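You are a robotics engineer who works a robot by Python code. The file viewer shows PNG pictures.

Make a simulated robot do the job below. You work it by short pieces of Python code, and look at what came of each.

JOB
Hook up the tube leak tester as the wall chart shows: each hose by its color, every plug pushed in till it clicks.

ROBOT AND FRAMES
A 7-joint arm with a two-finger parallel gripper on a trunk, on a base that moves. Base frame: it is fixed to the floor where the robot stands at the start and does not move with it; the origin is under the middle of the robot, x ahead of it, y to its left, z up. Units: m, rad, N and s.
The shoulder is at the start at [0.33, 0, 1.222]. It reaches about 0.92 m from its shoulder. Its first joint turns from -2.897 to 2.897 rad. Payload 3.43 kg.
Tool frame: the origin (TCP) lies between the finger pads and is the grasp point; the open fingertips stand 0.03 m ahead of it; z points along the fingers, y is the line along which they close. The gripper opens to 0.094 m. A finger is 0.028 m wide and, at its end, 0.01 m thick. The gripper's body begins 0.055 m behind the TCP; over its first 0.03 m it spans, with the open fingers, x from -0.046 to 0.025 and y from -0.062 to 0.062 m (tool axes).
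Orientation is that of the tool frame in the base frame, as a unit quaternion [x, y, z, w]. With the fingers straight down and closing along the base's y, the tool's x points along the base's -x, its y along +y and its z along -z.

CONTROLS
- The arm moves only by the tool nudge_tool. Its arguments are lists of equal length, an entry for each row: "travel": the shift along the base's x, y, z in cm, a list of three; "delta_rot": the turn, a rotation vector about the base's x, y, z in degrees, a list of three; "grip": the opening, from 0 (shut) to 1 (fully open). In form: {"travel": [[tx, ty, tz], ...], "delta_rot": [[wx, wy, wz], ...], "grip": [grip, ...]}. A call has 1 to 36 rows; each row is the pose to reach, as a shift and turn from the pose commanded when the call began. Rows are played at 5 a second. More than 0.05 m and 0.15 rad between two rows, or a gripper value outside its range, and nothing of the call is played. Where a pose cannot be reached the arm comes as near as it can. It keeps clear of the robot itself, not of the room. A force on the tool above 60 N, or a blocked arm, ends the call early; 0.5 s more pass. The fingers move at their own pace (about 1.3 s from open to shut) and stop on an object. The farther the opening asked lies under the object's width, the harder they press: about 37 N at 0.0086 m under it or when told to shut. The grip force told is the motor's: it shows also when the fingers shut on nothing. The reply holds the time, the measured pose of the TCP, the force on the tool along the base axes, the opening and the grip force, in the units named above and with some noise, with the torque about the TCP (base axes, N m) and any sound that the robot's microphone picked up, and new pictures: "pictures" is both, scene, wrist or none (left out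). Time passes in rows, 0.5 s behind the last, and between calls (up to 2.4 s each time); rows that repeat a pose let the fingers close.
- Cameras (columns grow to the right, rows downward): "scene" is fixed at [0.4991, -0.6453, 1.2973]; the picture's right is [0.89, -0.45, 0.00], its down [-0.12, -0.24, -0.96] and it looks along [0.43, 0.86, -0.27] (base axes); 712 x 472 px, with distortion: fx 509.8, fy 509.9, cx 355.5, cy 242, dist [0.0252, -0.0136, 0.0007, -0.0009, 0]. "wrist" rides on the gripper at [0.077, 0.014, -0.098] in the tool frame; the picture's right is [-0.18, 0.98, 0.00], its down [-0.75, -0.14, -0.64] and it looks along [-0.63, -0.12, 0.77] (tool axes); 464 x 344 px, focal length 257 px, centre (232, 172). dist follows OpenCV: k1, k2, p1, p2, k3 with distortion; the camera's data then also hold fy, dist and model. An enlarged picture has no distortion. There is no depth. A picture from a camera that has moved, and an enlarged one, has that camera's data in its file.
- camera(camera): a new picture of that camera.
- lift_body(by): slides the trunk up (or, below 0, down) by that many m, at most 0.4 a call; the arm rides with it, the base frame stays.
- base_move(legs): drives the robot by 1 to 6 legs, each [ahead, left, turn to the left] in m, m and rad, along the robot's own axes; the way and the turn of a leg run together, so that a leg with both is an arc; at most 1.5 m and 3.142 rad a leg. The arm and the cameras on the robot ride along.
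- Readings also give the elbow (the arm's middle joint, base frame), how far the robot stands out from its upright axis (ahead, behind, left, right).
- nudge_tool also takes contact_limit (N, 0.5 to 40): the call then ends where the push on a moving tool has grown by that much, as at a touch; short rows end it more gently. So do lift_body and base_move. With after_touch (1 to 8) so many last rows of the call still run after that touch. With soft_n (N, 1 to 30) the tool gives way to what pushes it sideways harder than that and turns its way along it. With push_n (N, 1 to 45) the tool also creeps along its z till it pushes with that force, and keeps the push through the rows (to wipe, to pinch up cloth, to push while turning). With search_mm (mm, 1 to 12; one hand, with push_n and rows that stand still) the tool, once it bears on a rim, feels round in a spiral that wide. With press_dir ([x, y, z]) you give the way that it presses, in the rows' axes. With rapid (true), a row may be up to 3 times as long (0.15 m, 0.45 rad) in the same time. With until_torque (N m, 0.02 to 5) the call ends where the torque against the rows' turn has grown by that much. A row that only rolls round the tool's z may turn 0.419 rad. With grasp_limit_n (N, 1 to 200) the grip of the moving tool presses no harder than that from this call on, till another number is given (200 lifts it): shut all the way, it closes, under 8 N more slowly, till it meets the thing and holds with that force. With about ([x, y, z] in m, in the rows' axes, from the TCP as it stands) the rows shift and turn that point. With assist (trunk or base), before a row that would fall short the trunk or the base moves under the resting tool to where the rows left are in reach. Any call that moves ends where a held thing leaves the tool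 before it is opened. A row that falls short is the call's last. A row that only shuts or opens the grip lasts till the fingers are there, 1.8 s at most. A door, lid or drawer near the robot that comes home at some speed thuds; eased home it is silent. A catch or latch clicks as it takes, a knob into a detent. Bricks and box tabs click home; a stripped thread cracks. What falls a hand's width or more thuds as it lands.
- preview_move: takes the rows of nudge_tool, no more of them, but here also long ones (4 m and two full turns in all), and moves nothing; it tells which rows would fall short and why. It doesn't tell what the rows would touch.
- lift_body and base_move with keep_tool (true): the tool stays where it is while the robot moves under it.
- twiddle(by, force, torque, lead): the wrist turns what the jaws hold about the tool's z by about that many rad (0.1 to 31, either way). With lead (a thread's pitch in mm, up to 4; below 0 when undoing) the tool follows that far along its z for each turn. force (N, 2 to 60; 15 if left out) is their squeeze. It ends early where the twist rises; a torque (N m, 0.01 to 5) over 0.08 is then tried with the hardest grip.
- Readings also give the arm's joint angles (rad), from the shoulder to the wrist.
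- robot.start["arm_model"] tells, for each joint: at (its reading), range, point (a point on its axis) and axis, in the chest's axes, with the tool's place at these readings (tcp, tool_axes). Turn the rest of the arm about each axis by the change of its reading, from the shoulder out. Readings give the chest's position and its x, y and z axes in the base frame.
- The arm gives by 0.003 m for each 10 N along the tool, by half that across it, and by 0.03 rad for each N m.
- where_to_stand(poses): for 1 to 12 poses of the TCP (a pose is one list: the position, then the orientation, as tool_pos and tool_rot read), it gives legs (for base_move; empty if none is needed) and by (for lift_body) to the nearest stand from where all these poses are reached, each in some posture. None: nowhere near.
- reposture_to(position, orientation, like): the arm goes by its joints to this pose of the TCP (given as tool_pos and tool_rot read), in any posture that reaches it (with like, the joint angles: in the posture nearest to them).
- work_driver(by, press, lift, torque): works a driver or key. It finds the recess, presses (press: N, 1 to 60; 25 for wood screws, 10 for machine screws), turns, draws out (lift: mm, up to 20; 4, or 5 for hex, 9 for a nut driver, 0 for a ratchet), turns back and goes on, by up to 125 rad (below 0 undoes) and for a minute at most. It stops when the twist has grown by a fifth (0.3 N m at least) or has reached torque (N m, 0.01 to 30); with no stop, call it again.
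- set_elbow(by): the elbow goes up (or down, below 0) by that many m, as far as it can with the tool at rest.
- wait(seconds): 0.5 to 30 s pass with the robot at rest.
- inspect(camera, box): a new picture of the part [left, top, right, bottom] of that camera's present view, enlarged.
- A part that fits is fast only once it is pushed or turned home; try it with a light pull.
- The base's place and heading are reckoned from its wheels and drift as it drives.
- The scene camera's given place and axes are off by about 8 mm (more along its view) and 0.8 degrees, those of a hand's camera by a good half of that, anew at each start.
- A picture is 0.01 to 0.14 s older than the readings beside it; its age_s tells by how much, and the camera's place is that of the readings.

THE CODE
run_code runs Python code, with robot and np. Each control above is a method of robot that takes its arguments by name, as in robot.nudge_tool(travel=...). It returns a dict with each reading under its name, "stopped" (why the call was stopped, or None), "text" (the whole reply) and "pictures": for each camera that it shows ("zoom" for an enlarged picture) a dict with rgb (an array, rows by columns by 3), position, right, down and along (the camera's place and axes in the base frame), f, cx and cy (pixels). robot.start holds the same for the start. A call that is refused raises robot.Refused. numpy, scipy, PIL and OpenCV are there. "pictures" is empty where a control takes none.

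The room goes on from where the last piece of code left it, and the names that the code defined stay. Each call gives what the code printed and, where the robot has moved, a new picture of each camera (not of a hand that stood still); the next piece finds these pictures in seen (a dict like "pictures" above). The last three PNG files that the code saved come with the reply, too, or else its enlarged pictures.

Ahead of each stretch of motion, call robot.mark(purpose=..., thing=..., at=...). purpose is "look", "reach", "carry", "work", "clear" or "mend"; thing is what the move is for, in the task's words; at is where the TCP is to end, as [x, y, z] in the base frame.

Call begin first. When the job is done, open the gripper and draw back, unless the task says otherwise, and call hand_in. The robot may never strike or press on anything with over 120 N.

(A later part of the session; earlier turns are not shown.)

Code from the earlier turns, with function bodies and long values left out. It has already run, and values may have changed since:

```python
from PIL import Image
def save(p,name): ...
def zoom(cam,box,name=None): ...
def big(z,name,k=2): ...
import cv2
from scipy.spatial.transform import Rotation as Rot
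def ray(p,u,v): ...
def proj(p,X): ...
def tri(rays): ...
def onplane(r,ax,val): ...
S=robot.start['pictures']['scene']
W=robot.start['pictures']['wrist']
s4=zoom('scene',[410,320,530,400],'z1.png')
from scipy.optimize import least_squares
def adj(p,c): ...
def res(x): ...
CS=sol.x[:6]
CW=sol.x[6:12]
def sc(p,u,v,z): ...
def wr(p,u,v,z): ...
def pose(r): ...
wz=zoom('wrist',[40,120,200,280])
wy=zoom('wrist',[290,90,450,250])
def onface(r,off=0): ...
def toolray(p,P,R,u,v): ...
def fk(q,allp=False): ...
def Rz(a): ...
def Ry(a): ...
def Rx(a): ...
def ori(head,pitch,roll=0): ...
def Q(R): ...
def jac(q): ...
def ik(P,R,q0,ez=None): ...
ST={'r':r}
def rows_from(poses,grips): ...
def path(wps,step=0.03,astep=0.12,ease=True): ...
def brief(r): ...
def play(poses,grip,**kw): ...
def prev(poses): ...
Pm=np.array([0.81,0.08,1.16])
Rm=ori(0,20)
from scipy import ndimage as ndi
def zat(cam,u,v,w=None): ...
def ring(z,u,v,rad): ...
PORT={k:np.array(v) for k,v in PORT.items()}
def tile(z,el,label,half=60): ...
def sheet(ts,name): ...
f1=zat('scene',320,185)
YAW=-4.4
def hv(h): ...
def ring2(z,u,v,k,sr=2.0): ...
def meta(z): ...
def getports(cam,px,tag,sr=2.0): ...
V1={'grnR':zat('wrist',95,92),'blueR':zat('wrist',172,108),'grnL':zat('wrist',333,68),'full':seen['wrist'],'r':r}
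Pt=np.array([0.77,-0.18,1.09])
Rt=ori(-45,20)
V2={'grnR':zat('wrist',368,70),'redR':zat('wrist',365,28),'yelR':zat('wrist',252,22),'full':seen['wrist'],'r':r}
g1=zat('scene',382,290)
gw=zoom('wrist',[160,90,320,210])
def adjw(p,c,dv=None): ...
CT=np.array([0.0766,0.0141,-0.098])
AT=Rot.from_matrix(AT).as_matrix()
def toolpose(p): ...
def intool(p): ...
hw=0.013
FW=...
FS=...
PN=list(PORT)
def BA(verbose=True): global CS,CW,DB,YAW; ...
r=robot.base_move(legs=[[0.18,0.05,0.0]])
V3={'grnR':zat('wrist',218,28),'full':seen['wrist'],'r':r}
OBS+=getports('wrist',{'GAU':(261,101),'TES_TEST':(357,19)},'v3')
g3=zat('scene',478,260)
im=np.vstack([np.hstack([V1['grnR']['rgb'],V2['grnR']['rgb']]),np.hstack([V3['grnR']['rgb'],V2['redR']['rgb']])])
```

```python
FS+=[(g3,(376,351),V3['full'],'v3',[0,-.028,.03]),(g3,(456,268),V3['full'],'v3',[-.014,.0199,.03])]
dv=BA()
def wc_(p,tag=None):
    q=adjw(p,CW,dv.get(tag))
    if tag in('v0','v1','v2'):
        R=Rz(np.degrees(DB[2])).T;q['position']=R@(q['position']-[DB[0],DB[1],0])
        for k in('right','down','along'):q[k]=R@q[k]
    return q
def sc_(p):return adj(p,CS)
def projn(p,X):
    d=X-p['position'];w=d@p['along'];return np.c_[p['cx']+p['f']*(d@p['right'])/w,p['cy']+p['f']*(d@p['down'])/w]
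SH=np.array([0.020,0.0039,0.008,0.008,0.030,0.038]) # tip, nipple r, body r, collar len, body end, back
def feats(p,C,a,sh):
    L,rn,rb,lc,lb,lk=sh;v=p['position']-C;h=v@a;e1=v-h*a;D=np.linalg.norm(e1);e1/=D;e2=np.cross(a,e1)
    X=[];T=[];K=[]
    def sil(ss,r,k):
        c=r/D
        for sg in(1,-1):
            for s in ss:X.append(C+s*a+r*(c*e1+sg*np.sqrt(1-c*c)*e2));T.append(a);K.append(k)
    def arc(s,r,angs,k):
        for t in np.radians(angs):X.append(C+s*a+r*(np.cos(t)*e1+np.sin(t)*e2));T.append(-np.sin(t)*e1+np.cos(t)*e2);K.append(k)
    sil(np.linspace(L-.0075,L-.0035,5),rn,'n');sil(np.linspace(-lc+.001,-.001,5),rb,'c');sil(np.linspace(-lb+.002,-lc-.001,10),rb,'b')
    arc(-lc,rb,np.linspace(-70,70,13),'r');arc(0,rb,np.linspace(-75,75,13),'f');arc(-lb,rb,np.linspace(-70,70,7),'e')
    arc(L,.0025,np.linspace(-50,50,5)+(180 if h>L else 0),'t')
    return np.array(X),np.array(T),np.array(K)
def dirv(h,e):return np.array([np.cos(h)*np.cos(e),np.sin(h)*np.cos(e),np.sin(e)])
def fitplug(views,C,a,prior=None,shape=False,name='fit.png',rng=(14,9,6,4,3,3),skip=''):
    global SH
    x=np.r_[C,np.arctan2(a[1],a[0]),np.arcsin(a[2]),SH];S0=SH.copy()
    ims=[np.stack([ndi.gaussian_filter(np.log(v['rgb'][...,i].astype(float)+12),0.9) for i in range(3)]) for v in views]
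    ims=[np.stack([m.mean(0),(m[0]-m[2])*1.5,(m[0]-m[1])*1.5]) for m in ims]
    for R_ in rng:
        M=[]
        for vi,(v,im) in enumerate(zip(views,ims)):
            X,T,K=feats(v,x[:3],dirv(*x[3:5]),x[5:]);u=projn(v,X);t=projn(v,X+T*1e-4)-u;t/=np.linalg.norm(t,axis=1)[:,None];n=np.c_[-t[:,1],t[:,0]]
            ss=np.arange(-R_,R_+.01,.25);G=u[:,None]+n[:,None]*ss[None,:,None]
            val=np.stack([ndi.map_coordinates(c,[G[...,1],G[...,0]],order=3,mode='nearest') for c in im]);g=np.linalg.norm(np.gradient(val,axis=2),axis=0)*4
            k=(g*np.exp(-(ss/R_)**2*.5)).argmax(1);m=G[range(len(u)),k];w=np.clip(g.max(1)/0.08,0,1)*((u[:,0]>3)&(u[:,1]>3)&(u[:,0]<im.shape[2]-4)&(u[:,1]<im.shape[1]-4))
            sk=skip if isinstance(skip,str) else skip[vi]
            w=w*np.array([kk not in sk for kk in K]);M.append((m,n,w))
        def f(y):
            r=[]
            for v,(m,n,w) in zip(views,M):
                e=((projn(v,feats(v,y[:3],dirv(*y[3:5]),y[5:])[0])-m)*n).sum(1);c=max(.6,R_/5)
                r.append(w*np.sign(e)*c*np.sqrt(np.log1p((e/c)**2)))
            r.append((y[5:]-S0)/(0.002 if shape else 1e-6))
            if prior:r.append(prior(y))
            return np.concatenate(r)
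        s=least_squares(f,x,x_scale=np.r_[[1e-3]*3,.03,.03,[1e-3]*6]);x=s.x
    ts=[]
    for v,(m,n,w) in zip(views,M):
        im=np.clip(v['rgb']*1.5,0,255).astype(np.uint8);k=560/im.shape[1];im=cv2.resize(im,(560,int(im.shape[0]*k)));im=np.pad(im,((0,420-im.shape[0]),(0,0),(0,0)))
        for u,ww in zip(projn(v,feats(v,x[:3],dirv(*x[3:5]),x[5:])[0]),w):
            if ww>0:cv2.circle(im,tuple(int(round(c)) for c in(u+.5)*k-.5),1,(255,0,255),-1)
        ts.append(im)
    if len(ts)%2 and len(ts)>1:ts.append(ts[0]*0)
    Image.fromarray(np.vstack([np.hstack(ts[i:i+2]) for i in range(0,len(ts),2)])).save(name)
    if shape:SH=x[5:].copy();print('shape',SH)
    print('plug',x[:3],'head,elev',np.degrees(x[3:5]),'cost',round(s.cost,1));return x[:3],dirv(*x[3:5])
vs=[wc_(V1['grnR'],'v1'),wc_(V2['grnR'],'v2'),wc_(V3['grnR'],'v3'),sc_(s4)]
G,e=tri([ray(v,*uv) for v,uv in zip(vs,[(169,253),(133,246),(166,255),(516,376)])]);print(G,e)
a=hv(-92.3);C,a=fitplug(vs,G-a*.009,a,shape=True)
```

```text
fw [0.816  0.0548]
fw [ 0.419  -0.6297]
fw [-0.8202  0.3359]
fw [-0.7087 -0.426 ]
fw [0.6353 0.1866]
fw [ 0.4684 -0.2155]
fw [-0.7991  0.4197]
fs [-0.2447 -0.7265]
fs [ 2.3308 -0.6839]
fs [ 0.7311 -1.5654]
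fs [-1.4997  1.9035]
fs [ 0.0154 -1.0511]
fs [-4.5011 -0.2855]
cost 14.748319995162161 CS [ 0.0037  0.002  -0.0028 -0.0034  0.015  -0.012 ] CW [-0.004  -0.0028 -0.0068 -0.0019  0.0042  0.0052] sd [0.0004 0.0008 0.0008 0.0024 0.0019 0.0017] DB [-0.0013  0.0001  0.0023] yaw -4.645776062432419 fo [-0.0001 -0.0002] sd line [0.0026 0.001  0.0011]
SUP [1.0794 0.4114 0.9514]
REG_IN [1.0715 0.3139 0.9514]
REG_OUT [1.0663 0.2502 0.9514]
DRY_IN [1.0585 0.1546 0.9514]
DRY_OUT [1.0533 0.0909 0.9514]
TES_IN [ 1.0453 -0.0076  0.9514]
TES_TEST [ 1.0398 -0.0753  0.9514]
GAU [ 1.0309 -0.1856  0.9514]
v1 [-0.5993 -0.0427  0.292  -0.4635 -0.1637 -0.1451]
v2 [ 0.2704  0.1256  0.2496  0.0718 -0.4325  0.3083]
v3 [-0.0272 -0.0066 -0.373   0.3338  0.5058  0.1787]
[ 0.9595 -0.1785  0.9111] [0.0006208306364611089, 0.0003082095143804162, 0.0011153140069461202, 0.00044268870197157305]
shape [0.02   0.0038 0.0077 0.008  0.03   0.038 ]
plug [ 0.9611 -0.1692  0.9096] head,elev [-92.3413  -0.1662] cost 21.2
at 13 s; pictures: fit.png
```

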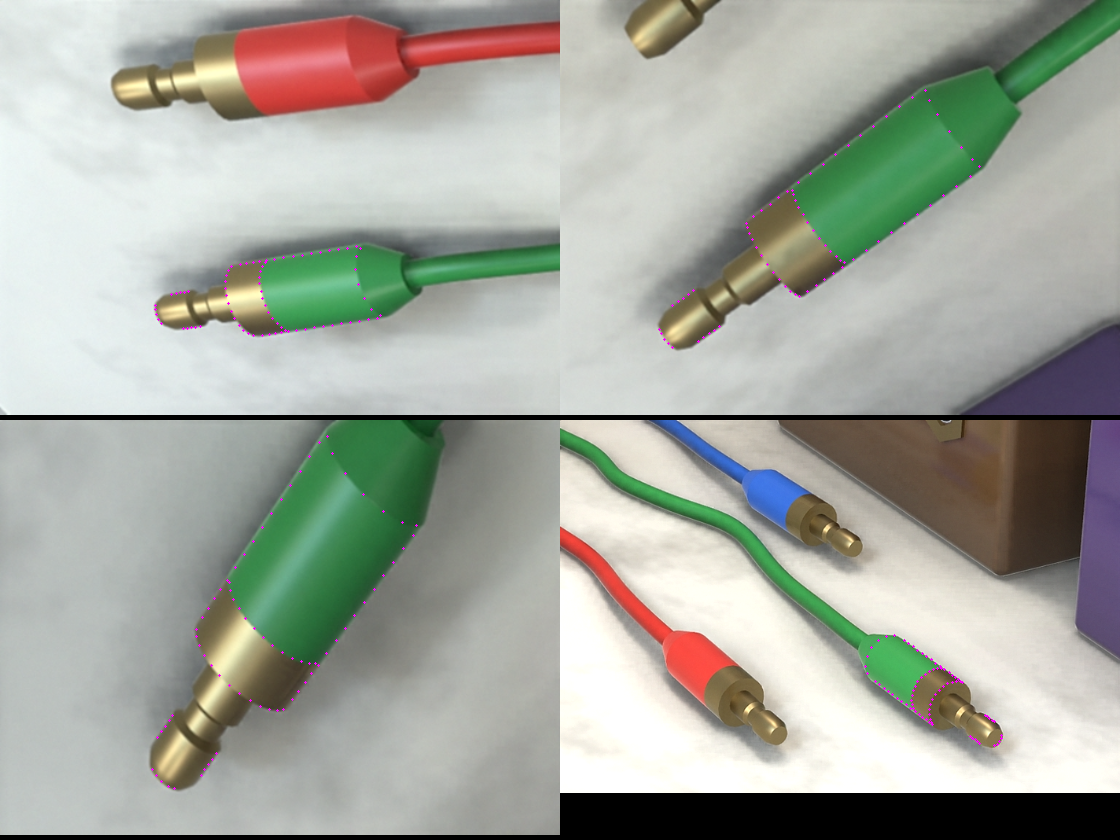

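```python
PIT=18;ZTAB=0.902
def grasp_pose(C,a,roll=0,clear=0.001,s=-0.031):
    h=np.degrees(np.arctan2(a[1],a[0]));R=ori(h,PIT,roll)
    corner=C+hv(h)*s;corner[2]=ZTAB+clear
    return corner-R@[0.014,0,0.03],R
Pg,Rg=grasp_pose(C,a);print(Pg)
ps=path([(Pg+[0,0,0.03],Rg)],step=0.025)
prev(ps)
robot.mark(purpose='reach',thing='green hose plug',at=list(Pg))
r=play(ps,list(np.linspace(0.42,0.33,len(ps))))
def look(C,a,cam,w=None):
    full=robot.camera(camera=cam)['pictures'][cam];c=wc_(full) if cam=='wrist' else sc_(full)
    u=projn(c,np.array([C+a*.022,C-a*.04]));m=u.mean(0);d=np.abs(u[0]-u[1])
    z=zat(cam,*m,w=w or max(d[0]*1.4,d[1]*1.9,(464 if cam=='wrist' else 712)/6))
    return wc_(z) if cam=='wrist' else sc_(z)
vw=look(C,a,'wrist');vsn=look(C,a,'scene')
C2,a2=fitplug([vw,vsn],C,a)
C3,a3=fitplug([vw],C,a,name='fit2.png')
def now():return toolpose(robot.camera(camera='wrist')['pictures']['wrist'])
Pn,Rn=now();print(Pn-ST['P'],Rot.from_matrix(Rn@ST['R'].T).as_rotvec(degrees=True))
```

```text
[ 0.9622 -0.1423  0.9359]
8 every row is in reach
{'clock': 15.2, 'tool_pos': [0.961, -0.1422, 0.965], 'wrist_force': [-0.9, 0.3, 0.3], 'moment': [-0.04, 0.0, -0.01], 'gripper_width': 0.0308, 'gripper_force': 0.1, 'joint angles': [1.166, 1.534, -1.758, 2.075, 1.265, -1.689, 2.536], 'elbow': [0.6861, -0.2763, 1.2024], 'stopped': None}
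  > joints allow a turn about the tool's z of: [0.524, -5.585]
plug [ 0.962  -0.1675  0.9082] head,elev [-92.4405   0.1038] cost 27.8
plug [ 0.9622 -0.1657  0.9097] head,elev [-92.6621  -0.2887] cost 5.8
[ 0.0014  0.0002 -0.0011] [-0.2739 -0.0531 -0.1875]
at 15 s; pictures: scene, wrist, fit.png, fit2.png
```

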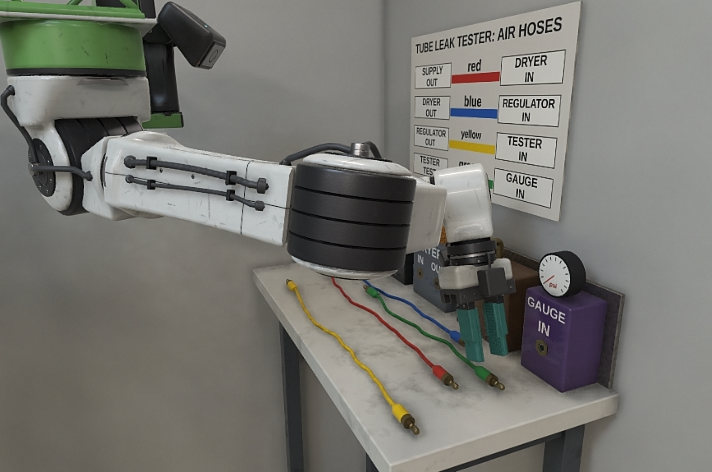

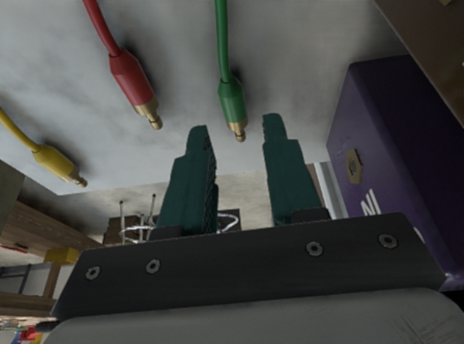

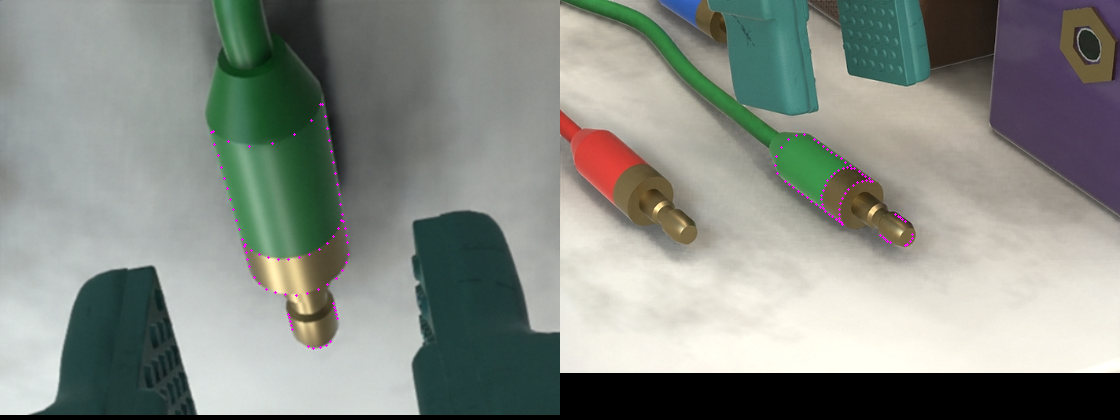

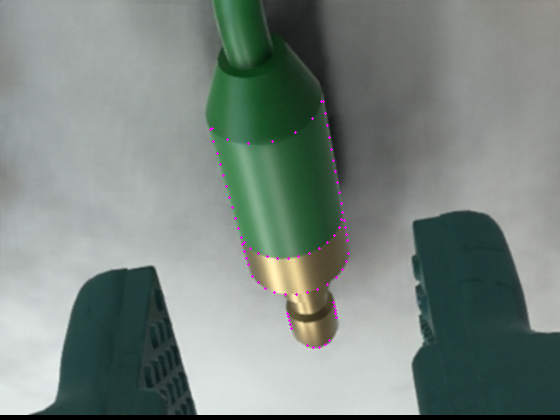

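```python
def fuse(r,p,cmd=None):
    A=np.array(r['chest axes']).T;f=fk(np.array(r['joint angles']))
    L=[pose(r),toolpose(p),(A@f[0]+r['chest position'],A@f[1])];w=[1,1,.5]
    if cmd is not None:L.append(cmd);w.append(1.5)
    P=np.average([l[0] for l in L],0,w);R=Rot.from_matrix([l[1] for l in L]).mean(w).as_matrix()
    print('  fuse',*[((l[0]-P)*1000).round(1) for l in L]);return P,R
def setcam(p,PR):
    q=dict(p);q['position']=PR[0]+PR[1]@CT;q['right'],q['down'],q['along']=(PR[1]@AT).T;return q
OBS+=getports('wrist',{'GAU':(353,167)},'v4')
V4={'full':seen['wrist'],'r':r}
FU={'v0':fuse(robot.start,W),'v1':fuse(V1['r'],V1['full'],(Pm,Rm)),'v2':fuse(V2['r'],V2['full'],(Pt,Rt)),'v3':fuse(V3['r'],V3['full']),'v4':fuse(r,seen['wrist'],(ST['P'],ST['R']))}
for o in OBS:
    if o['cam']=='wrist':o['p']=setcam(o['p'],FU[o['tag']])
FS=[(z,uv,setcam(p,FU[t]),t,X) for z,uv,p,t,X in FS]
dv=BA()
zz=zat('wrist',232,112,110)
vs=[wc_(setcam(V['grnR'],FU[t]),t) for V,t in((V1,'v1'),(V2,'v2'),(V3,'v3'))]+[wc_(setcam(zz,FU['v4']),'v4'),sc_(s4)]
C,a=fitplug(vs,C,a,shape=True)
```

```text
GAU 238.6 171.1 score 0.23 scale 0.964
  fuse [-0.4  0.3 -0.8] [ 0.5 -0.2  0.9] [-0.3 -0.1 -0.4]
  fuse [ 0.3 -0.3  1.1] [ 0.2 -0.9 -0.1] [-0.9 -0.4  0.2] [-0.1  0.9 -0.7]
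  fuse [-0.  -0.3 -0. ] [ 0.6  0.  -0.4] [-0.4 -0.8  0.7] [-0.2  0.5  0.1]
  fuse [ 0.1  0.8 -0.5] [ 0.5 -0.6  1.1] [-1.3 -0.4 -1.2]
  fuse [-1.2  0.2 -0.3] [ 1.5  0.3 -0.5] [-0.9 -1.2 -0.1] [0.1 0.1 0.6]
fw [ 0.7995 -0.032 ]
fw [ 0.3582 -0.651 ]
fw [-0.7307  0.415 ]
fw [-0.6675 -0.3113]
fw [0.6623 0.1428]
fw [ 0.4472 -0.2011]
fw [-0.7264  0.4459]
fs [ 0.3204 -0.7596]
fs [ 3.5403 -0.745 ]
fs [ 0.1787 -1.1829]
fs [-2.3074  1.5269]
fs [ 0.1871 -0.822 ]
fs [-4.5353 -0.2645]
cost 14.286222380609038 CS [ 0.0027  0.001  -0.0012 -0.0041  0.0179 -0.0112] CW [-0.0042 -0.0025 -0.0066  0.0003  0.0053  0.0032] sd [0.0004 0.0008 0.0007 0.0021 0.0019 0.0016] DB [-0.0006 -0.0002  0.0023] yaw -4.521264536472972 fo [-0.     -0.0002] sd line [0.0026 0.0007 0.001 ]
SUP [1.0776 0.4126 0.9499]
REG_IN [1.0699 0.3152 0.9499]
REG_OUT [1.0649 0.2515 0.9499]
DRY_IN [1.0573 0.1558 0.9499]
DRY_OUT [1.0523 0.0922 0.9499]
TES_IN [ 1.0445 -0.0065  0.9499]
TES_TEST [ 1.0391 -0.0743  0.9499]
GAU [ 1.0304 -0.1848  0.9499]
v2 [ 0.1623  0.0903 -0.2277  0.3032  0.4389  0.2955]
v3 [-0.0485  0.1377 -0.0815  0.2562  0.3568  0.2563]
v4 [ 0.0321 -0.1435  0.2745 -0.2169 -0.0686 -0.0105]
shape [0.0202 0.0038 0.0078 0.0081 0.03   0.038 ]
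plug [ 0.9604 -0.1685  0.9081] head,elev [-92.2419  -0.1345] cost 33.8
at 15 s; pictures: ports_wrist.png, fit.png
```

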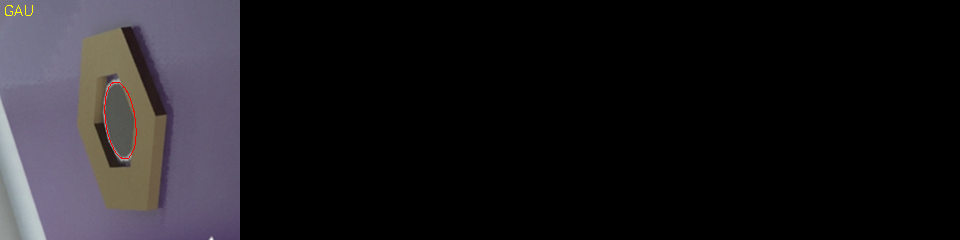

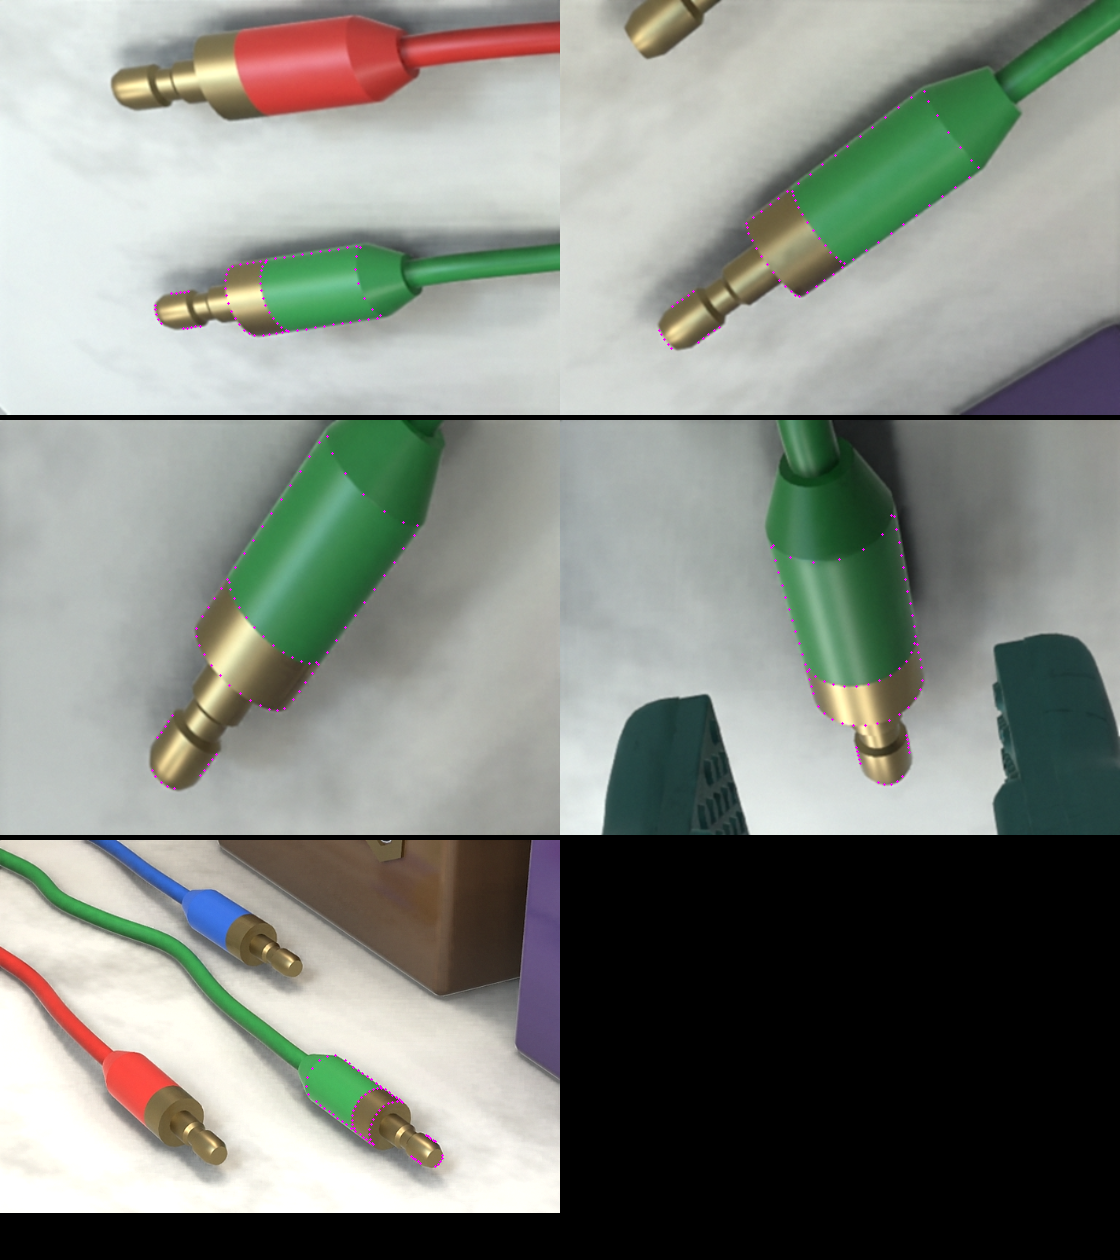

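```python
ZTAB=0.9002
Pg,Rg=grasp_pose(C,a);print(Pg)
robot.mark(purpose='reach',thing='green hose plug',at=list(Pg))
r=play(path([(Pg,Rg)],step=0.01),0.30,contact_limit=5)
if not r['stopped']:
    r=play([(Pg,Rg)],0.0)
save(zoom('scene',[420,320,540,400]),'z0.png')
```

```text
[ 0.9615 -0.1416  0.9341]
{'clock': 16.9, 'tool_pos': [0.9613, -0.1427, 0.9351], 'wrist_force': [0.9, -0.1, 0.5], 'moment': [-0.03, 0.01, 0.05], 'gripper_width': 0.0279, 'gripper_force': 0.1, 'joint angles': [1.162, 1.485, -1.81, 2.053, 1.199, -1.663, 2.536], 'elbow': [0.6851, -0.2755, 1.1826], 'stopped': None}
  > joints allow a turn about the tool's z of: [0.524, -5.585]
{'clock': 17.7, 'tool_pos': [0.9617, -0.1427, 0.9359], 'wrist_force': [0.3, -0.7, -0.6], 'moment': [0.01, 0.01, 0.02], 'gripper_width': 0.0145, 'gripper_force': 37.3, 'joint angles': [1.162, 1.485, -1.808, 2.053, 1.201, -1.665, 2.536], 'elbow': [0.6851, -0.2755, 1.1826], 'stopped': None}
  > mean force: [0.12, 0.17, -0.18]
  > joints allow a turn about the tool's z of: [0.524, -5.585]
at 18 s; pictures: scene, wrist, z0.png
```

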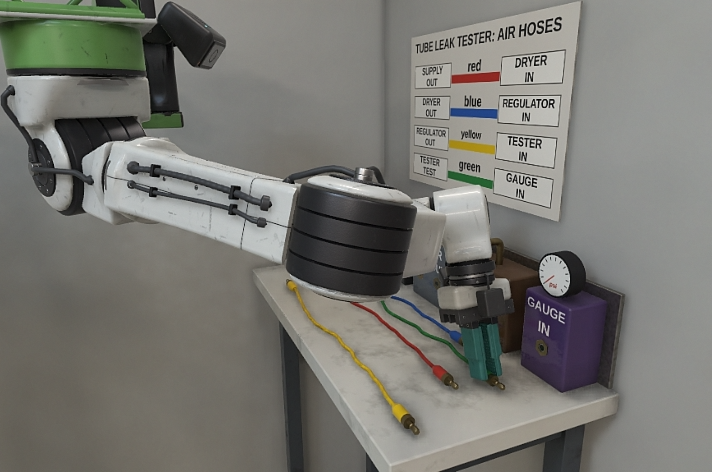

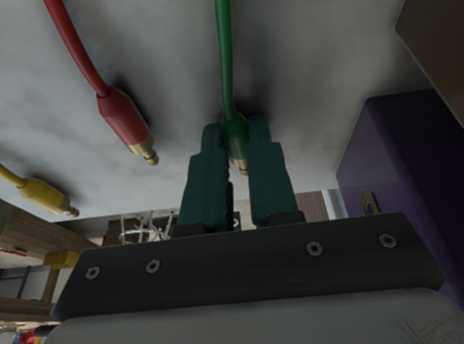

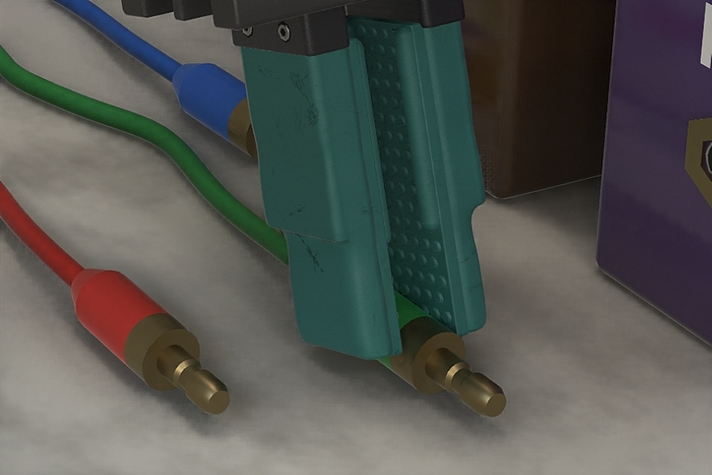

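```python
H={'C':Rg.T@(C-Pg),'a':Rg.T@a};print(H)
def port_pose(k,gap,roll=0,off=(0,0,0)):
    R=ori(YAW,PIT,roll);n=hv(YAW);b=R@H['a'];ax=np.cross(b,n)
    R=Rot.from_rotvec(ax).as_matrix()@R
    return PORT[k]+off-n*(0.020+gap)-R@H['C'],R
Pp,Rp=port_pose('GAU',0.007);print(Pp)
robot.mark(purpose='carry',thing='green hose plug',at=list(Pp))
ps=path([(Pg+[0,-0.003,0.02],Rz(8)@Rg),(Pp,Rp)],step=0.02)
prev(ps)
r=play(ps,0)
```

```text
{'C': array([-0.0176,  0.    ,  0.033 ]), 'a': array([-0.9503, -0.    ,  0.3112])}
[ 0.9765 -0.1806  0.9758]
14 every row is in reach
{'clock': 21.0, 'tool_pos': [0.9774, -0.1799, 0.9755], 'wrist_force': [-0.1, 0.3, -0.4], 'moment': [-0.01, 0.0, -0.04], 'gripper_width': 0.0145, 'gripper_force': 37.5, 'joint angles': [1.408, 1.628, -1.817, 2.119, 1.244, -1.114, 0.876], 'elbow': [0.6016, -0.3083, 1.2356], 'stopped': None}
  > joints allow a turn about the tool's z of: [2.618, -4.014]
at 21 s; pictures: scene, wrist
```

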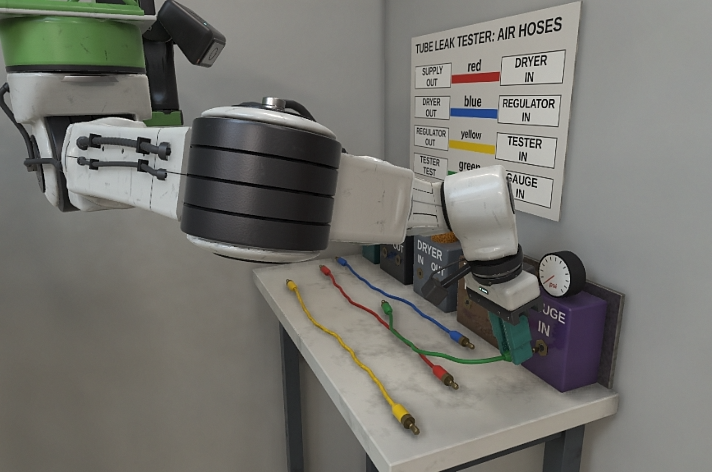

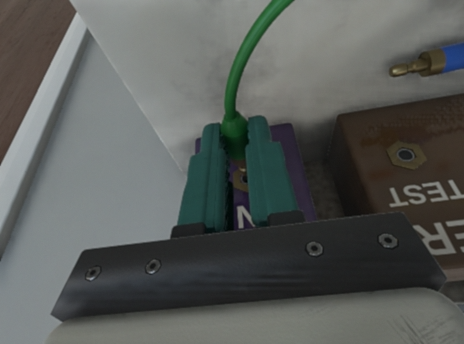

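```python
def bright(z,name,g=1.6,k=2):
    im=Image.fromarray(np.clip(z['rgb']*g,0,255).astype(np.uint8));im.resize((int(im.width*k),int(im.height*k)),Image.BICUBIC).save(name)
zw=zat('wrist',238,150,130);bright(zw,'z0.png',2)
zs=zat('scene',520,352);bright(zs,'z1.png',1.5,1.4)
```

```text
at 25 s; pictures: z0.png, z1.png
```

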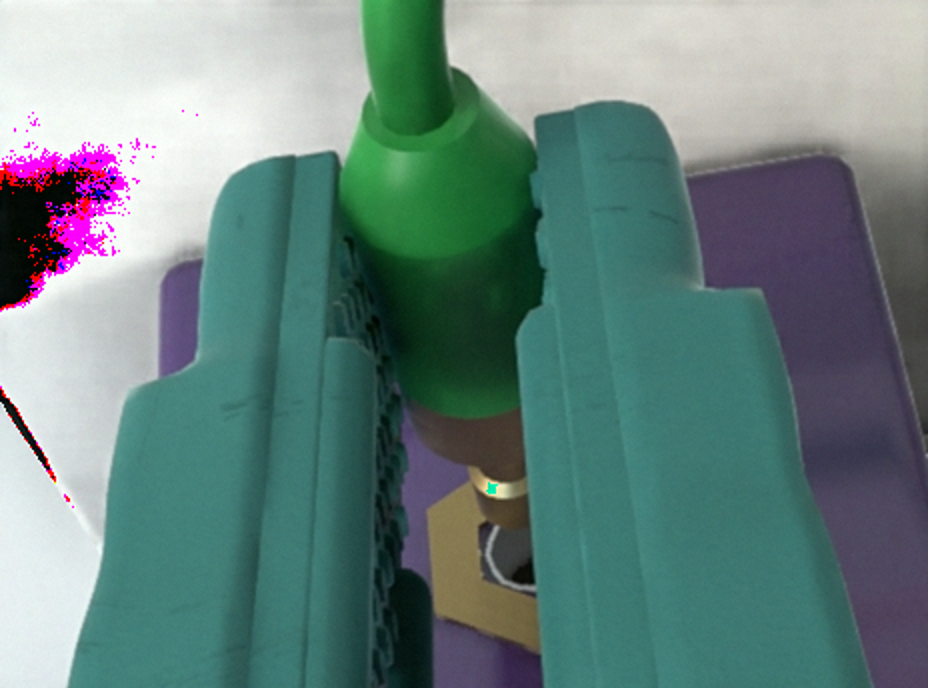

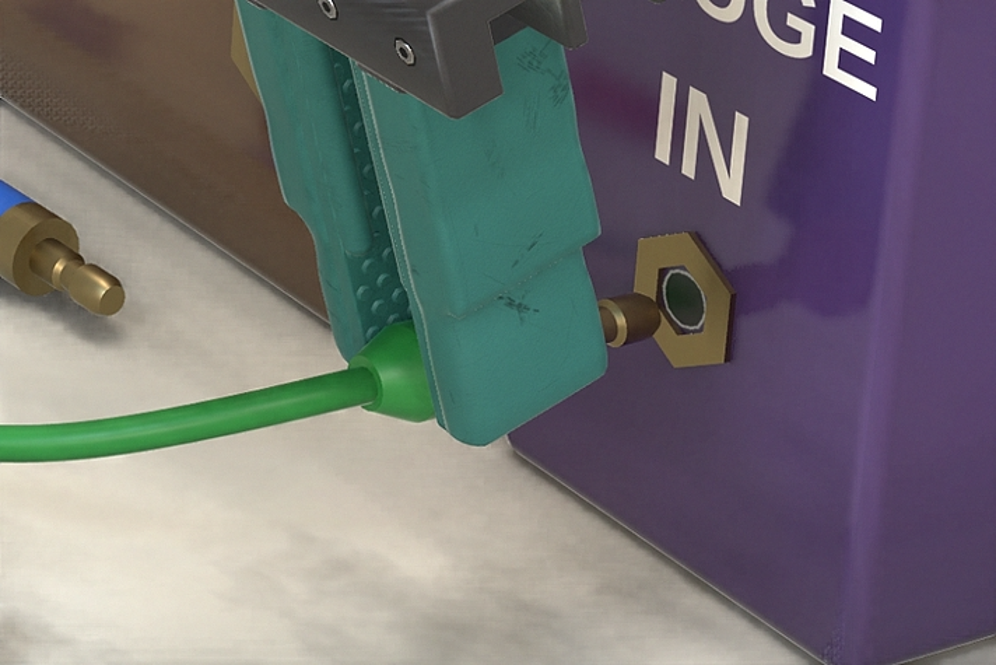

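```python
def bright(z,name,g=1.6,k=2):
    im=Image.fromarray(np.clip(z['rgb'].astype(float)*g,0,255).astype(np.uint8));im.resize((int(im.width*k),int(im.height*k)),Image.BICUBIC).save(name)
OCC={'PR':None}
def hidden(o,X):
    if OCC['PR'] is None:return np.zeros(len(X),bool)
    P,R=OCC['PR'];o=R.T@(o-P);X=(X-P)@R;d=o-X;d/=np.linalg.norm(d,axis=1)[:,None]
    G=X[:,None]+d[:,None]*np.arange(0,.1,.0005)[None,:,None];x,y,z=np.abs(G[...,0]),np.abs(G[...,1]),G[...,2]
    return (((x<.015)&(y>.0068)&(y<.019)&(z<.031)&(z>0))|((x<.015)&(y>.0055)&(y<.025)&(z<.010)&(z>-.055))).any(1)
_feats=feats
def fithand(views,C,a,PR,prior=None,name='fit.png',rng=(16,10,6,4,3),skip=''):
    global feats
    OCC['PR']=PR;masks={id(v):~hidden(v['position'],feats2(v,C,a,SH)[0]) for v in views};OCC['PR']=None
    def ff(p,C_,a_,sh):
        m=masks[id(p)];return tuple(t[m] for t in feats2(p,C_,a_,sh))
    feats=ff
    try:return fitplug(views,C,a,prior=prior,name=name,rng=rng,skip=skip)
    finally:feats=_feats
def feats2(p,C,a,sh):
    X,T,K=_feats(p,C,a,sh);X=list(X);T=list(T);K=list(K)
    v=p['position']-C;h=v@a;e1=v-h*a;D=np.linalg.norm(e1);e1/=D;e2=np.cross(a,e1)
    r0,r1=0.0048,sh[2];m=(r1-r0)/(sh[5]-sh[4]);c=(r0+m*(h+sh[5]))/D
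    if abs(c)<.95:
        for sg in(1,-1):
            e=c*e1+sg*np.sqrt(1-c*c)*e2
            for t in np.linspace(.15,.85,5):X.append(C+(-sh[5]+t*(sh[5]-sh[4]))*a+(r0+t*(r1-r0))*e);T.append(a+m*e);K.append('k')
    return np.array(X),np.array(T),np.array(K)
def align(k,r,scene=True,sk=''):
    full=robot.camera(camera='wrist')['pictures']['wrist'];PR=fuse(r,full,(ST['P'],ST['R']));P,R=PR
    C=P+R@H['C'];a=R@H['a'];zw=wc_(setcam(zat('wrist',238,150,120),PR));views=[zw]
    if scene:
        u=proj(sc_(S),C);zs=sc_(zat('scene',*u));views.append(zs)
    def prior(y):
        c=R.T@(y[:3]-P)-H['C'];b=R.T@dirv(*y[3:5])-H['a'];return np.r_[c/[.003,.001,.002],b/[.05,.01,.05]]
    Cw,aw=fithand([zw],C,a,PR,prior,name='fit.png');print('wrist only, in tool',R.T@(Cw-P),R.T@aw,'tip',Cw+aw*.02)
    if scene:
        Cs,as_=fithand(views,Cw,aw,PR,prior,name='fit.png',skip=['',sk]);print('both, in tool',R.T@(Cs-P),R.T@as_,'tip',Cs+as_*.02)
    else: Cs,as_=Cw,aw
    u,v=proj(zw,PORT[k]);pu,pv,el,e,s,rad=ring2(zw,u,v,k,1.2);print('port px pred',round(u,1),round(v,1),'found',round(pu,1),round(pv,1),e,s)
    sheet([tile(zw,el,k,rad*3)],'port.png')
    n=hv(YAW);t=hv(YAW+90);o,d=ray(zw,pu,pv);Pw=o+d*((PORT[k]-o)@n)/(d@n);print('port by wrist - map (mm)',((Pw-PORT[k])*1000).round(1))
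    B=np.array([n,t,[0,0,1]])
    print('tip->port  wrist',(B@(Pw-Cw-aw*.02)*1000).round(1),' both/map',(B@(PORT[k]-Cs-as_*.02)*1000).round(1),' nominal',(B@(PORT[k]-C-a*.02)*1000).round(1))
    return dict(PR=PR,Cw=Cw,aw=aw,Cs=Cs,as_=as_,Pw=Pw,views=views)
A=align('GAU',r)
```

```text
fuse [ 0.5  0.4 -0.5] [ 0.4 -0.2  0.7] [-0.8  0.2  0.3] [-0.3 -0.2 -0.2]
plug [ 1.0037 -0.1825  0.9484] head,elev [-4.5853  0.0281] cost 3.4
wrist only, in tool [-0.017  -0.0001  0.0346] [-0.9505 -0.0012  0.3109] tip [ 1.0236 -0.1841  0.9484]
plug [ 1.0032 -0.1824  0.9488] head,elev [-4.5973 -0.0869] cost 6.4
both, in tool [-0.0166 -0.0001  0.0341] [-0.9498 -0.0014  0.3128] tip [ 1.0232 -0.184   0.9487]
port px pred 265.8 285.7 found 267.1 284.3 0.20572060551043564 0.9136029995764072
port by wrist - map (mm) [ 0.   0.3 -0.3]
tip->port  wrist [6.8 0.1 1.2]  both/map [ 7.3 -0.2  1.2]  nominal [ 6.7 -0.3 -0.2]
at 25 s; pictures: fit.png, port.png
```

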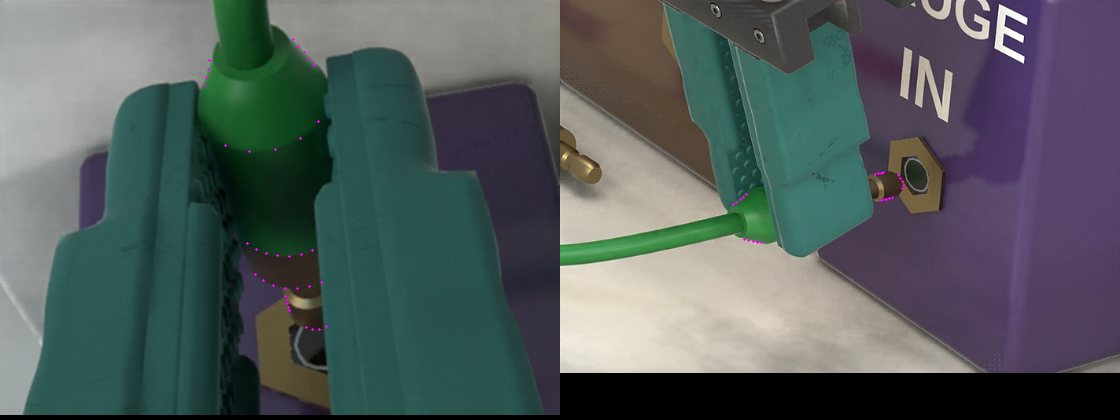

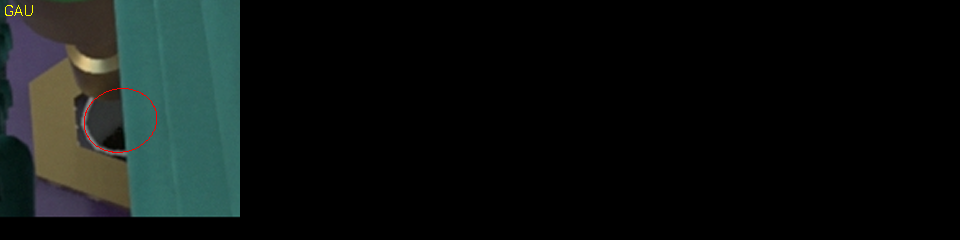

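```python
n=hv(YAW);P_=ST['P']+[0,0,0.0012];R_=ST['R']
Pend=P_+n*0.027
robot.mark(purpose='work',thing='green hose plug into GAUGE IN',at=list(Pend))
r=play([(P_+n*d,R_) for d in np.arange(0.003,0.0271,0.002)],0,contact_limit=12)
print('in',(pose(r)[0]-P_)@n-0.007)
zs=zat('scene',530,345);bright(zs,'z1.png',1.5,1.2)
```

```text
{'clock': 27.7, 'tool_pos': [1.0004, -0.1814, 0.9789], 'wrist_force': [-8.4, 2.6, -1.8], 'moment': [0.08, 0.28, 0.0], 'gripper_width': 0.0145, 'gripper_force': 37.0, 'joint angles': [1.347, 1.623, -1.799, 2.032, 1.29, -1.127, 0.838], 'elbow': [0.6243, -0.3051, 1.2347], 'stopped': None}
  > joints allow a turn about the tool's z of: [2.618, -3.84]
in 0.0168542877347215
at 28 s; pictures: scene, wrist, z1.png
```

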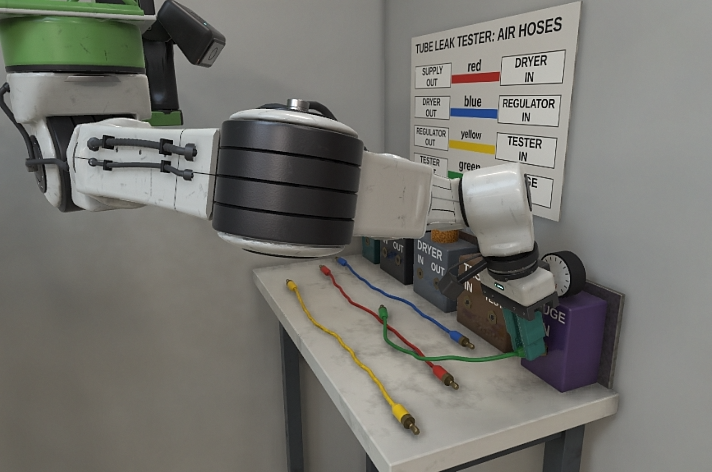

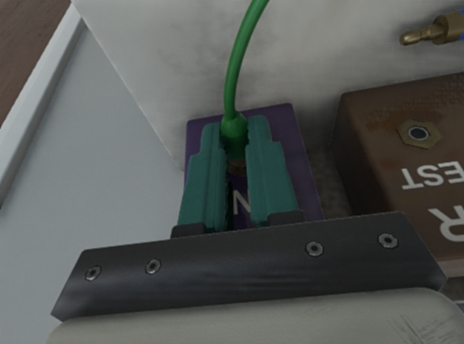

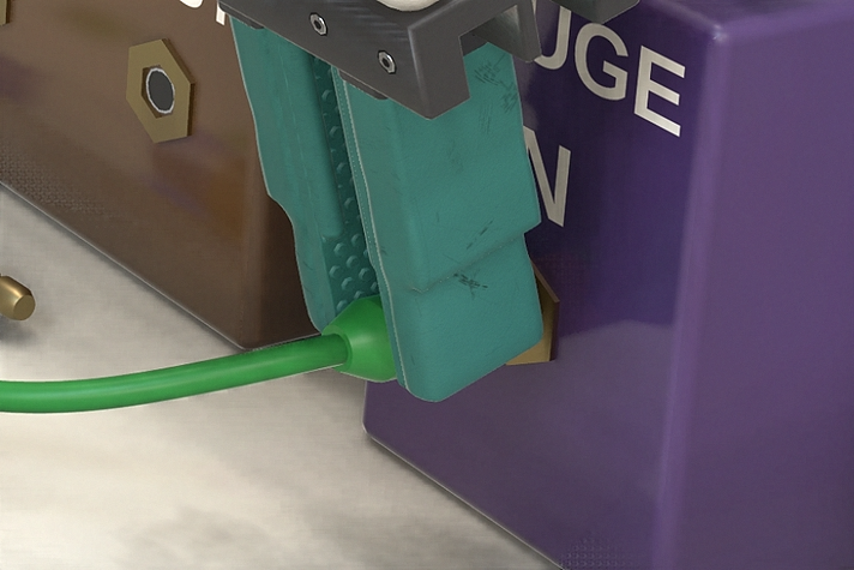

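```python
robot.mark(purpose='work',thing='green hose plug into GAUGE IN',at=list(Pend))
r=play([(P_+n*d,R_) for d in np.arange(0.028,0.0321,0.001)],0,contact_limit=18)
print('in',(pose(r)[0]-P_)@n-0.007)
bright(zat('wrist',238,150,120),'z0.png',2.5)
```

```text
{'clock': 29.1, 'tool_pos': [1.0038, -0.1825, 0.9771], 'wrist_force': [-10.0, 2.7, 0.4], 'moment': [0.07, 0.25, 0.02], 'gripper_width': 0.0145, 'gripper_force': 36.6, 'joint angles': [1.335, 1.642, -1.803, 2.019, 1.307, -1.114, 0.836], 'elbow': [0.6268, -0.3012, 1.2374], 'stopped': None}
  > joints allow a turn about the tool's z of: [2.618, -3.84]
  > heard: snap
in 0.02033041942198961
at 29 s; pictures: scene, wrist, z0.png
```

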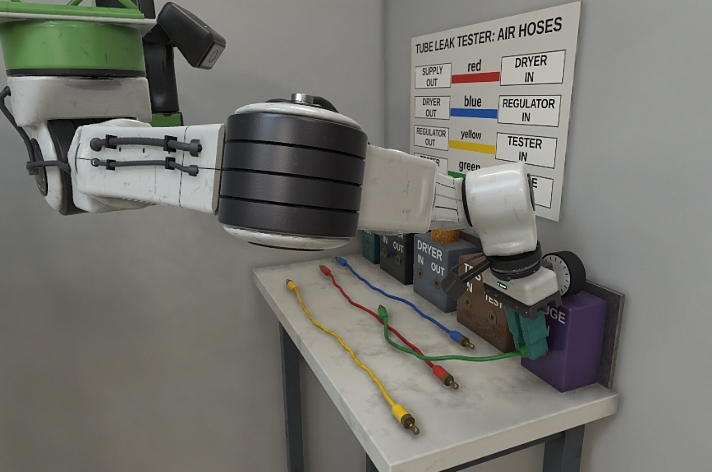

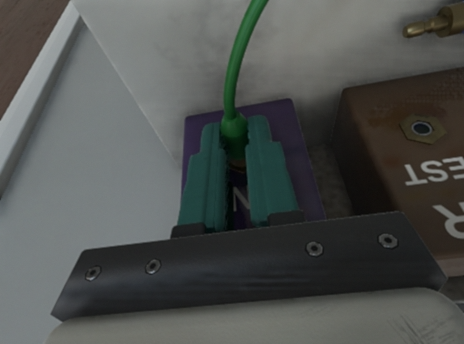

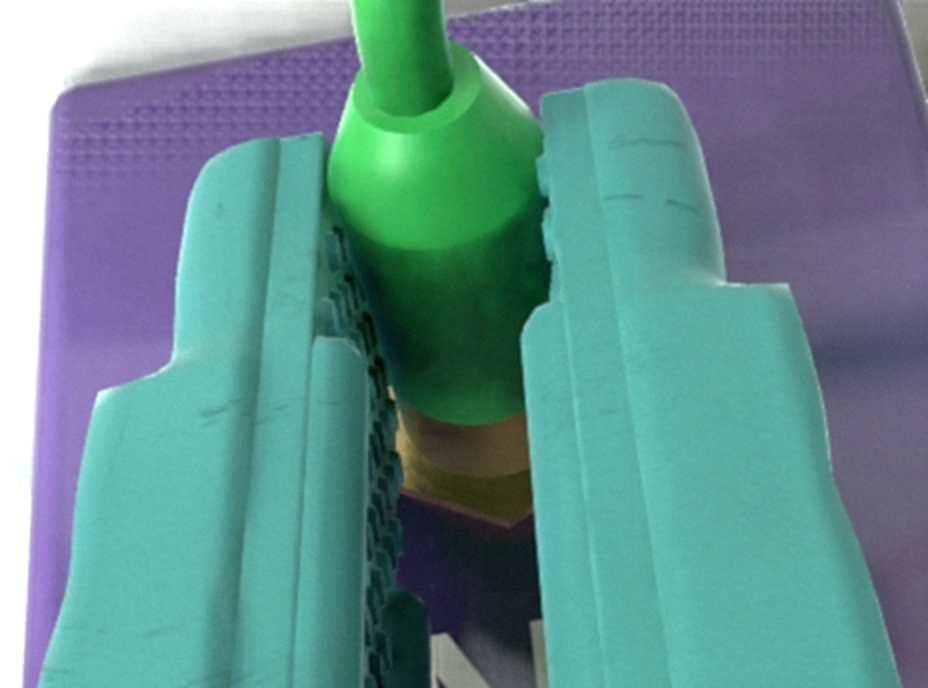

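```python
robot.mark(purpose='work',thing='green hose plug in GAUGE IN',at=list(Pend))
r=play([(P_+n*d,R_) for d in (0.029,0.026,0.0245)],0)
print('in',(pose(r)[0]-P_)@n-0.007)
zs=zoom('scene',[350,280,530,400],'z0.png')
zl=zat('scene',386,315);save(zl,'z1.png')
```

```text
{'clock': 29.9, 'tool_pos': [1.0034, -0.1825, 0.977], 'wrist_force': [5.8, 1.8, -3.7], 'moment': [0.04, -0.11, 0.05], 'gripper_width': 0.0145, 'gripper_force': 37.1, 'joint angles': [1.347, 1.637, -1.805, 2.032, 1.285, -1.105, 0.845], 'elbow': [0.6234, -0.3048, 1.2365], 'stopped': None}
  > joints allow a turn about the tool's z of: [2.618, -3.84]
in 0.01993166416356311
at 30 s; pictures: scene, wrist, z0.png, z1.png
```

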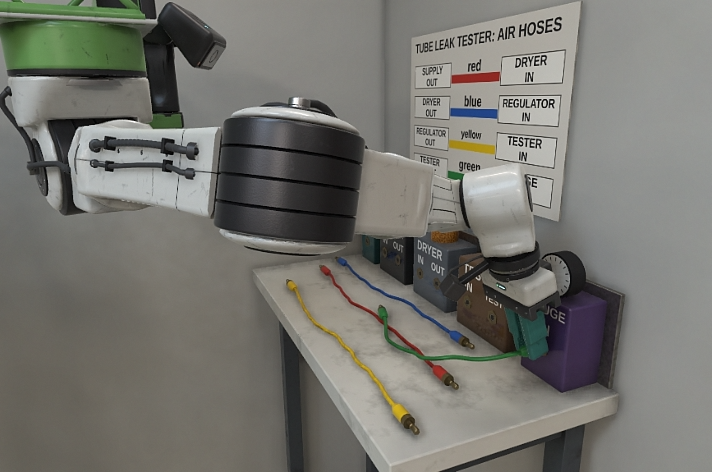

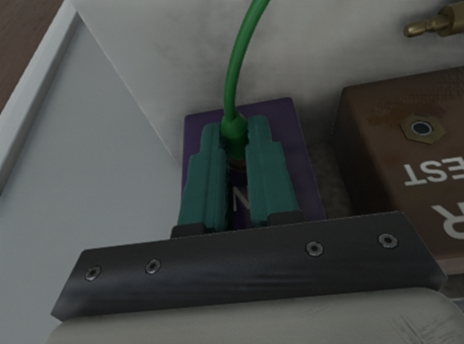

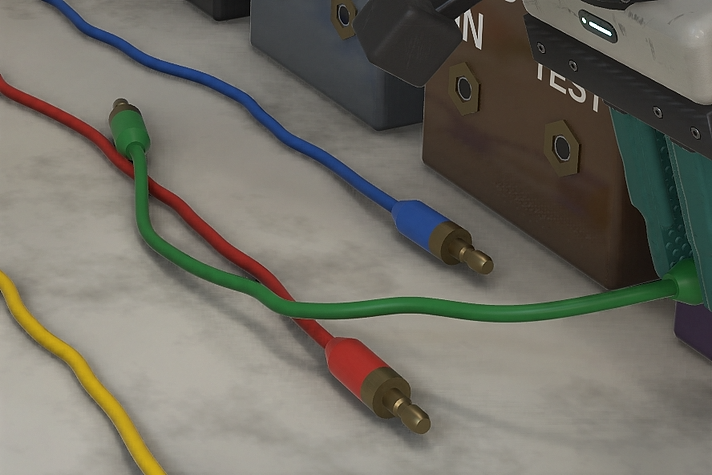

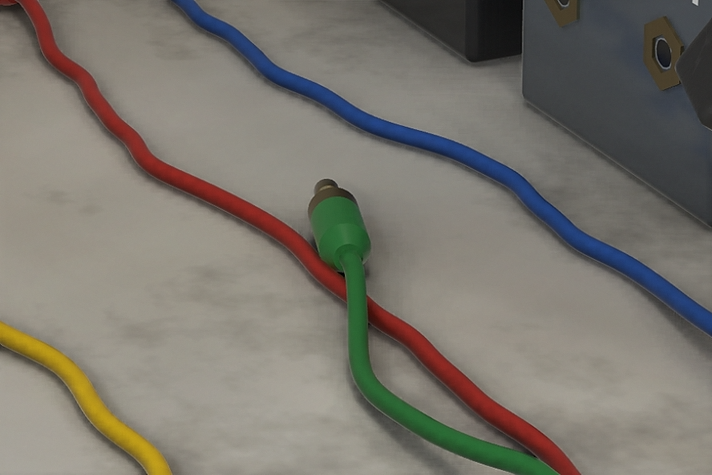

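```python
ZPL=0.908
def tabprior(y):return np.r_[(y[2]-ZPL)/0.0005,y[4]/0.02]
def guess(z,tip,back):
    t=onplane(ray(z,*tip),2,ZPL);b=onplane(ray(z,*back),2,ZPL);a=(t-b)/np.linalg.norm(t-b);print('len',np.linalg.norm(t-b));return b+a*0.038,a
zc=sc_(zl);C,a=guess(zc,(326,187),(346,258));C,a=fitplug([zc],C,a,prior=tabprior,rng=(6,4,3))
t=np.cross([0,0,1],a)
for uv in[(150,165),(215,195),(260,218),(290,238),(318,266),(380,316),(412,340)]:
    X=onplane(ray(zc,*uv),2,0.903);print(X,'along',round((X-C)@a,4),'left',round((X-C)@t,4))
```

```text
len 0.05412478917572317
plug [0.9475 0.1202 0.908 ] head,elev [66.5407 -1.4741] cost 8.9
[0.919  0.1907 0.903 ] along 0.0534 left 0.0542
[0.926  0.1585 0.903 ] along 0.0266 left 0.0349
[0.9299 0.1355 0.903 ] along 0.0071 left 0.0222
[0.9306 0.1176 0.903 ] along -0.009 left 0.0144
[0.9279 0.0956 0.903 ] along -0.0303 left 0.0081
[0.9265 0.0567 0.903 ] along -0.0665 left -0.0061
[0.9264 0.0387 0.903 ] along -0.083 left -0.0131
at 30 s; pictures: fit.png
```

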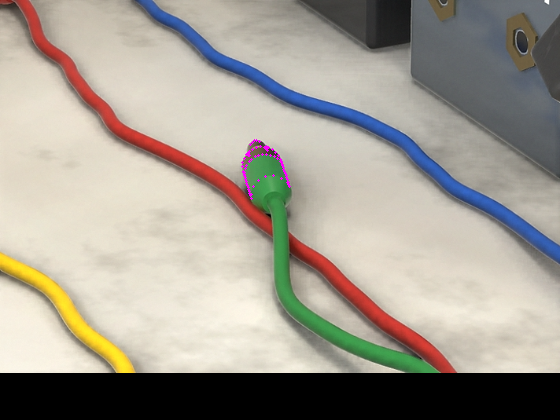

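```python
def leave_and_go(P0_,R0_,Ppre,Rpre,thing,at,g=0.32,via=(),zc=1.025):
    n=hv(YAW)
    up=P0_-n*0.018;up[2]=zc
    robot.mark(purpose='clear',thing='hose plug',at=list(up))
    play([(P0_,R0_)],g)
    robot.mark(purpose='reach',thing=thing,at=list(at))
    ps=path([(up,R0_)]+list(via)+[(Ppre,Rpre)],step=0.03,astep=0.135)
    return play(ps,g)
Pg,Rg=grasp_pose(C,a)
Ppre=Pg+a*0.02+[0,0,0.035]
r=leave_and_go(P_+n*0.027,R_,Ppre,Rg,'green hose second plug',Pg,via=[([0.945,0.03,1.02],ori(45,PIT))])
def lookplug(C,a,r,scene=True,name='fit.png',rng=(14,9,6,4,3)):
    full=robot.camera(camera='wrist')['pictures']['wrist'];PR=fuse(r,full,(ST['P'],ST['R']))
    c=wc_(setcam(full,PR));u=projn(c,np.array([C+a*.022,C-a*.04]));m=u.mean(0);d=np.abs(u[0]-u[1])
    v=wc_(setcam(zat('wrist',*m,w=max(d[0]*1.8,d[1]*2.4,80)),PR))
    C,a=fitplug([v],C,a,prior=tabprior,name=name,rng=rng);return C,a,v
C,a,v=lookplug(C,a,r)
```

```text
{'clock': 30.8, 'tool_pos': [1.0016, -0.1835, 0.9787], 'wrist_force': [0.3, 1.2, 0.4], 'moment': [-0.01, -0.01, 0.0], 'gripper_width': 0.0305, 'gripper_force': 0.1, 'joint angles': [1.347, 1.641, -1.805, 2.035, 1.279, -1.11, 0.846], 'elbow': [0.6242, -0.3026, 1.2366], 'stopped': None}
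  > joints allow a turn about the tool's z of: [2.618, -3.84]
{'clock': 33.9, 'tool_pos': [0.9469, 0.1167, 0.9707], 'wrist_force': [-0.3, -0.1, 0.6], 'moment': [-0.02, 0.0, 0.02], 'gripper_width': 0.0305, 'gripper_force': 0.1, 'joint angles': [0.96, 1.609, -1.792, 2.299, 1.382, -1.073, 0.209], 'elbow': [0.7499, -0.2312, 1.2271], 'stopped': None}
  > joints allow a turn about the tool's z of: [2.793, -3.142]
  fuse [0.6 1.6 0.7] [ 1.6 -0.1  0.7] [0.2 0.7 1.6] [-1.6 -1.2 -1.5]
plug [0.9459 0.1193 0.9079] head,elev [66.3518 -2.2662] cost 7.4
at 34 s; pictures: scene, wrist, fit.png
```

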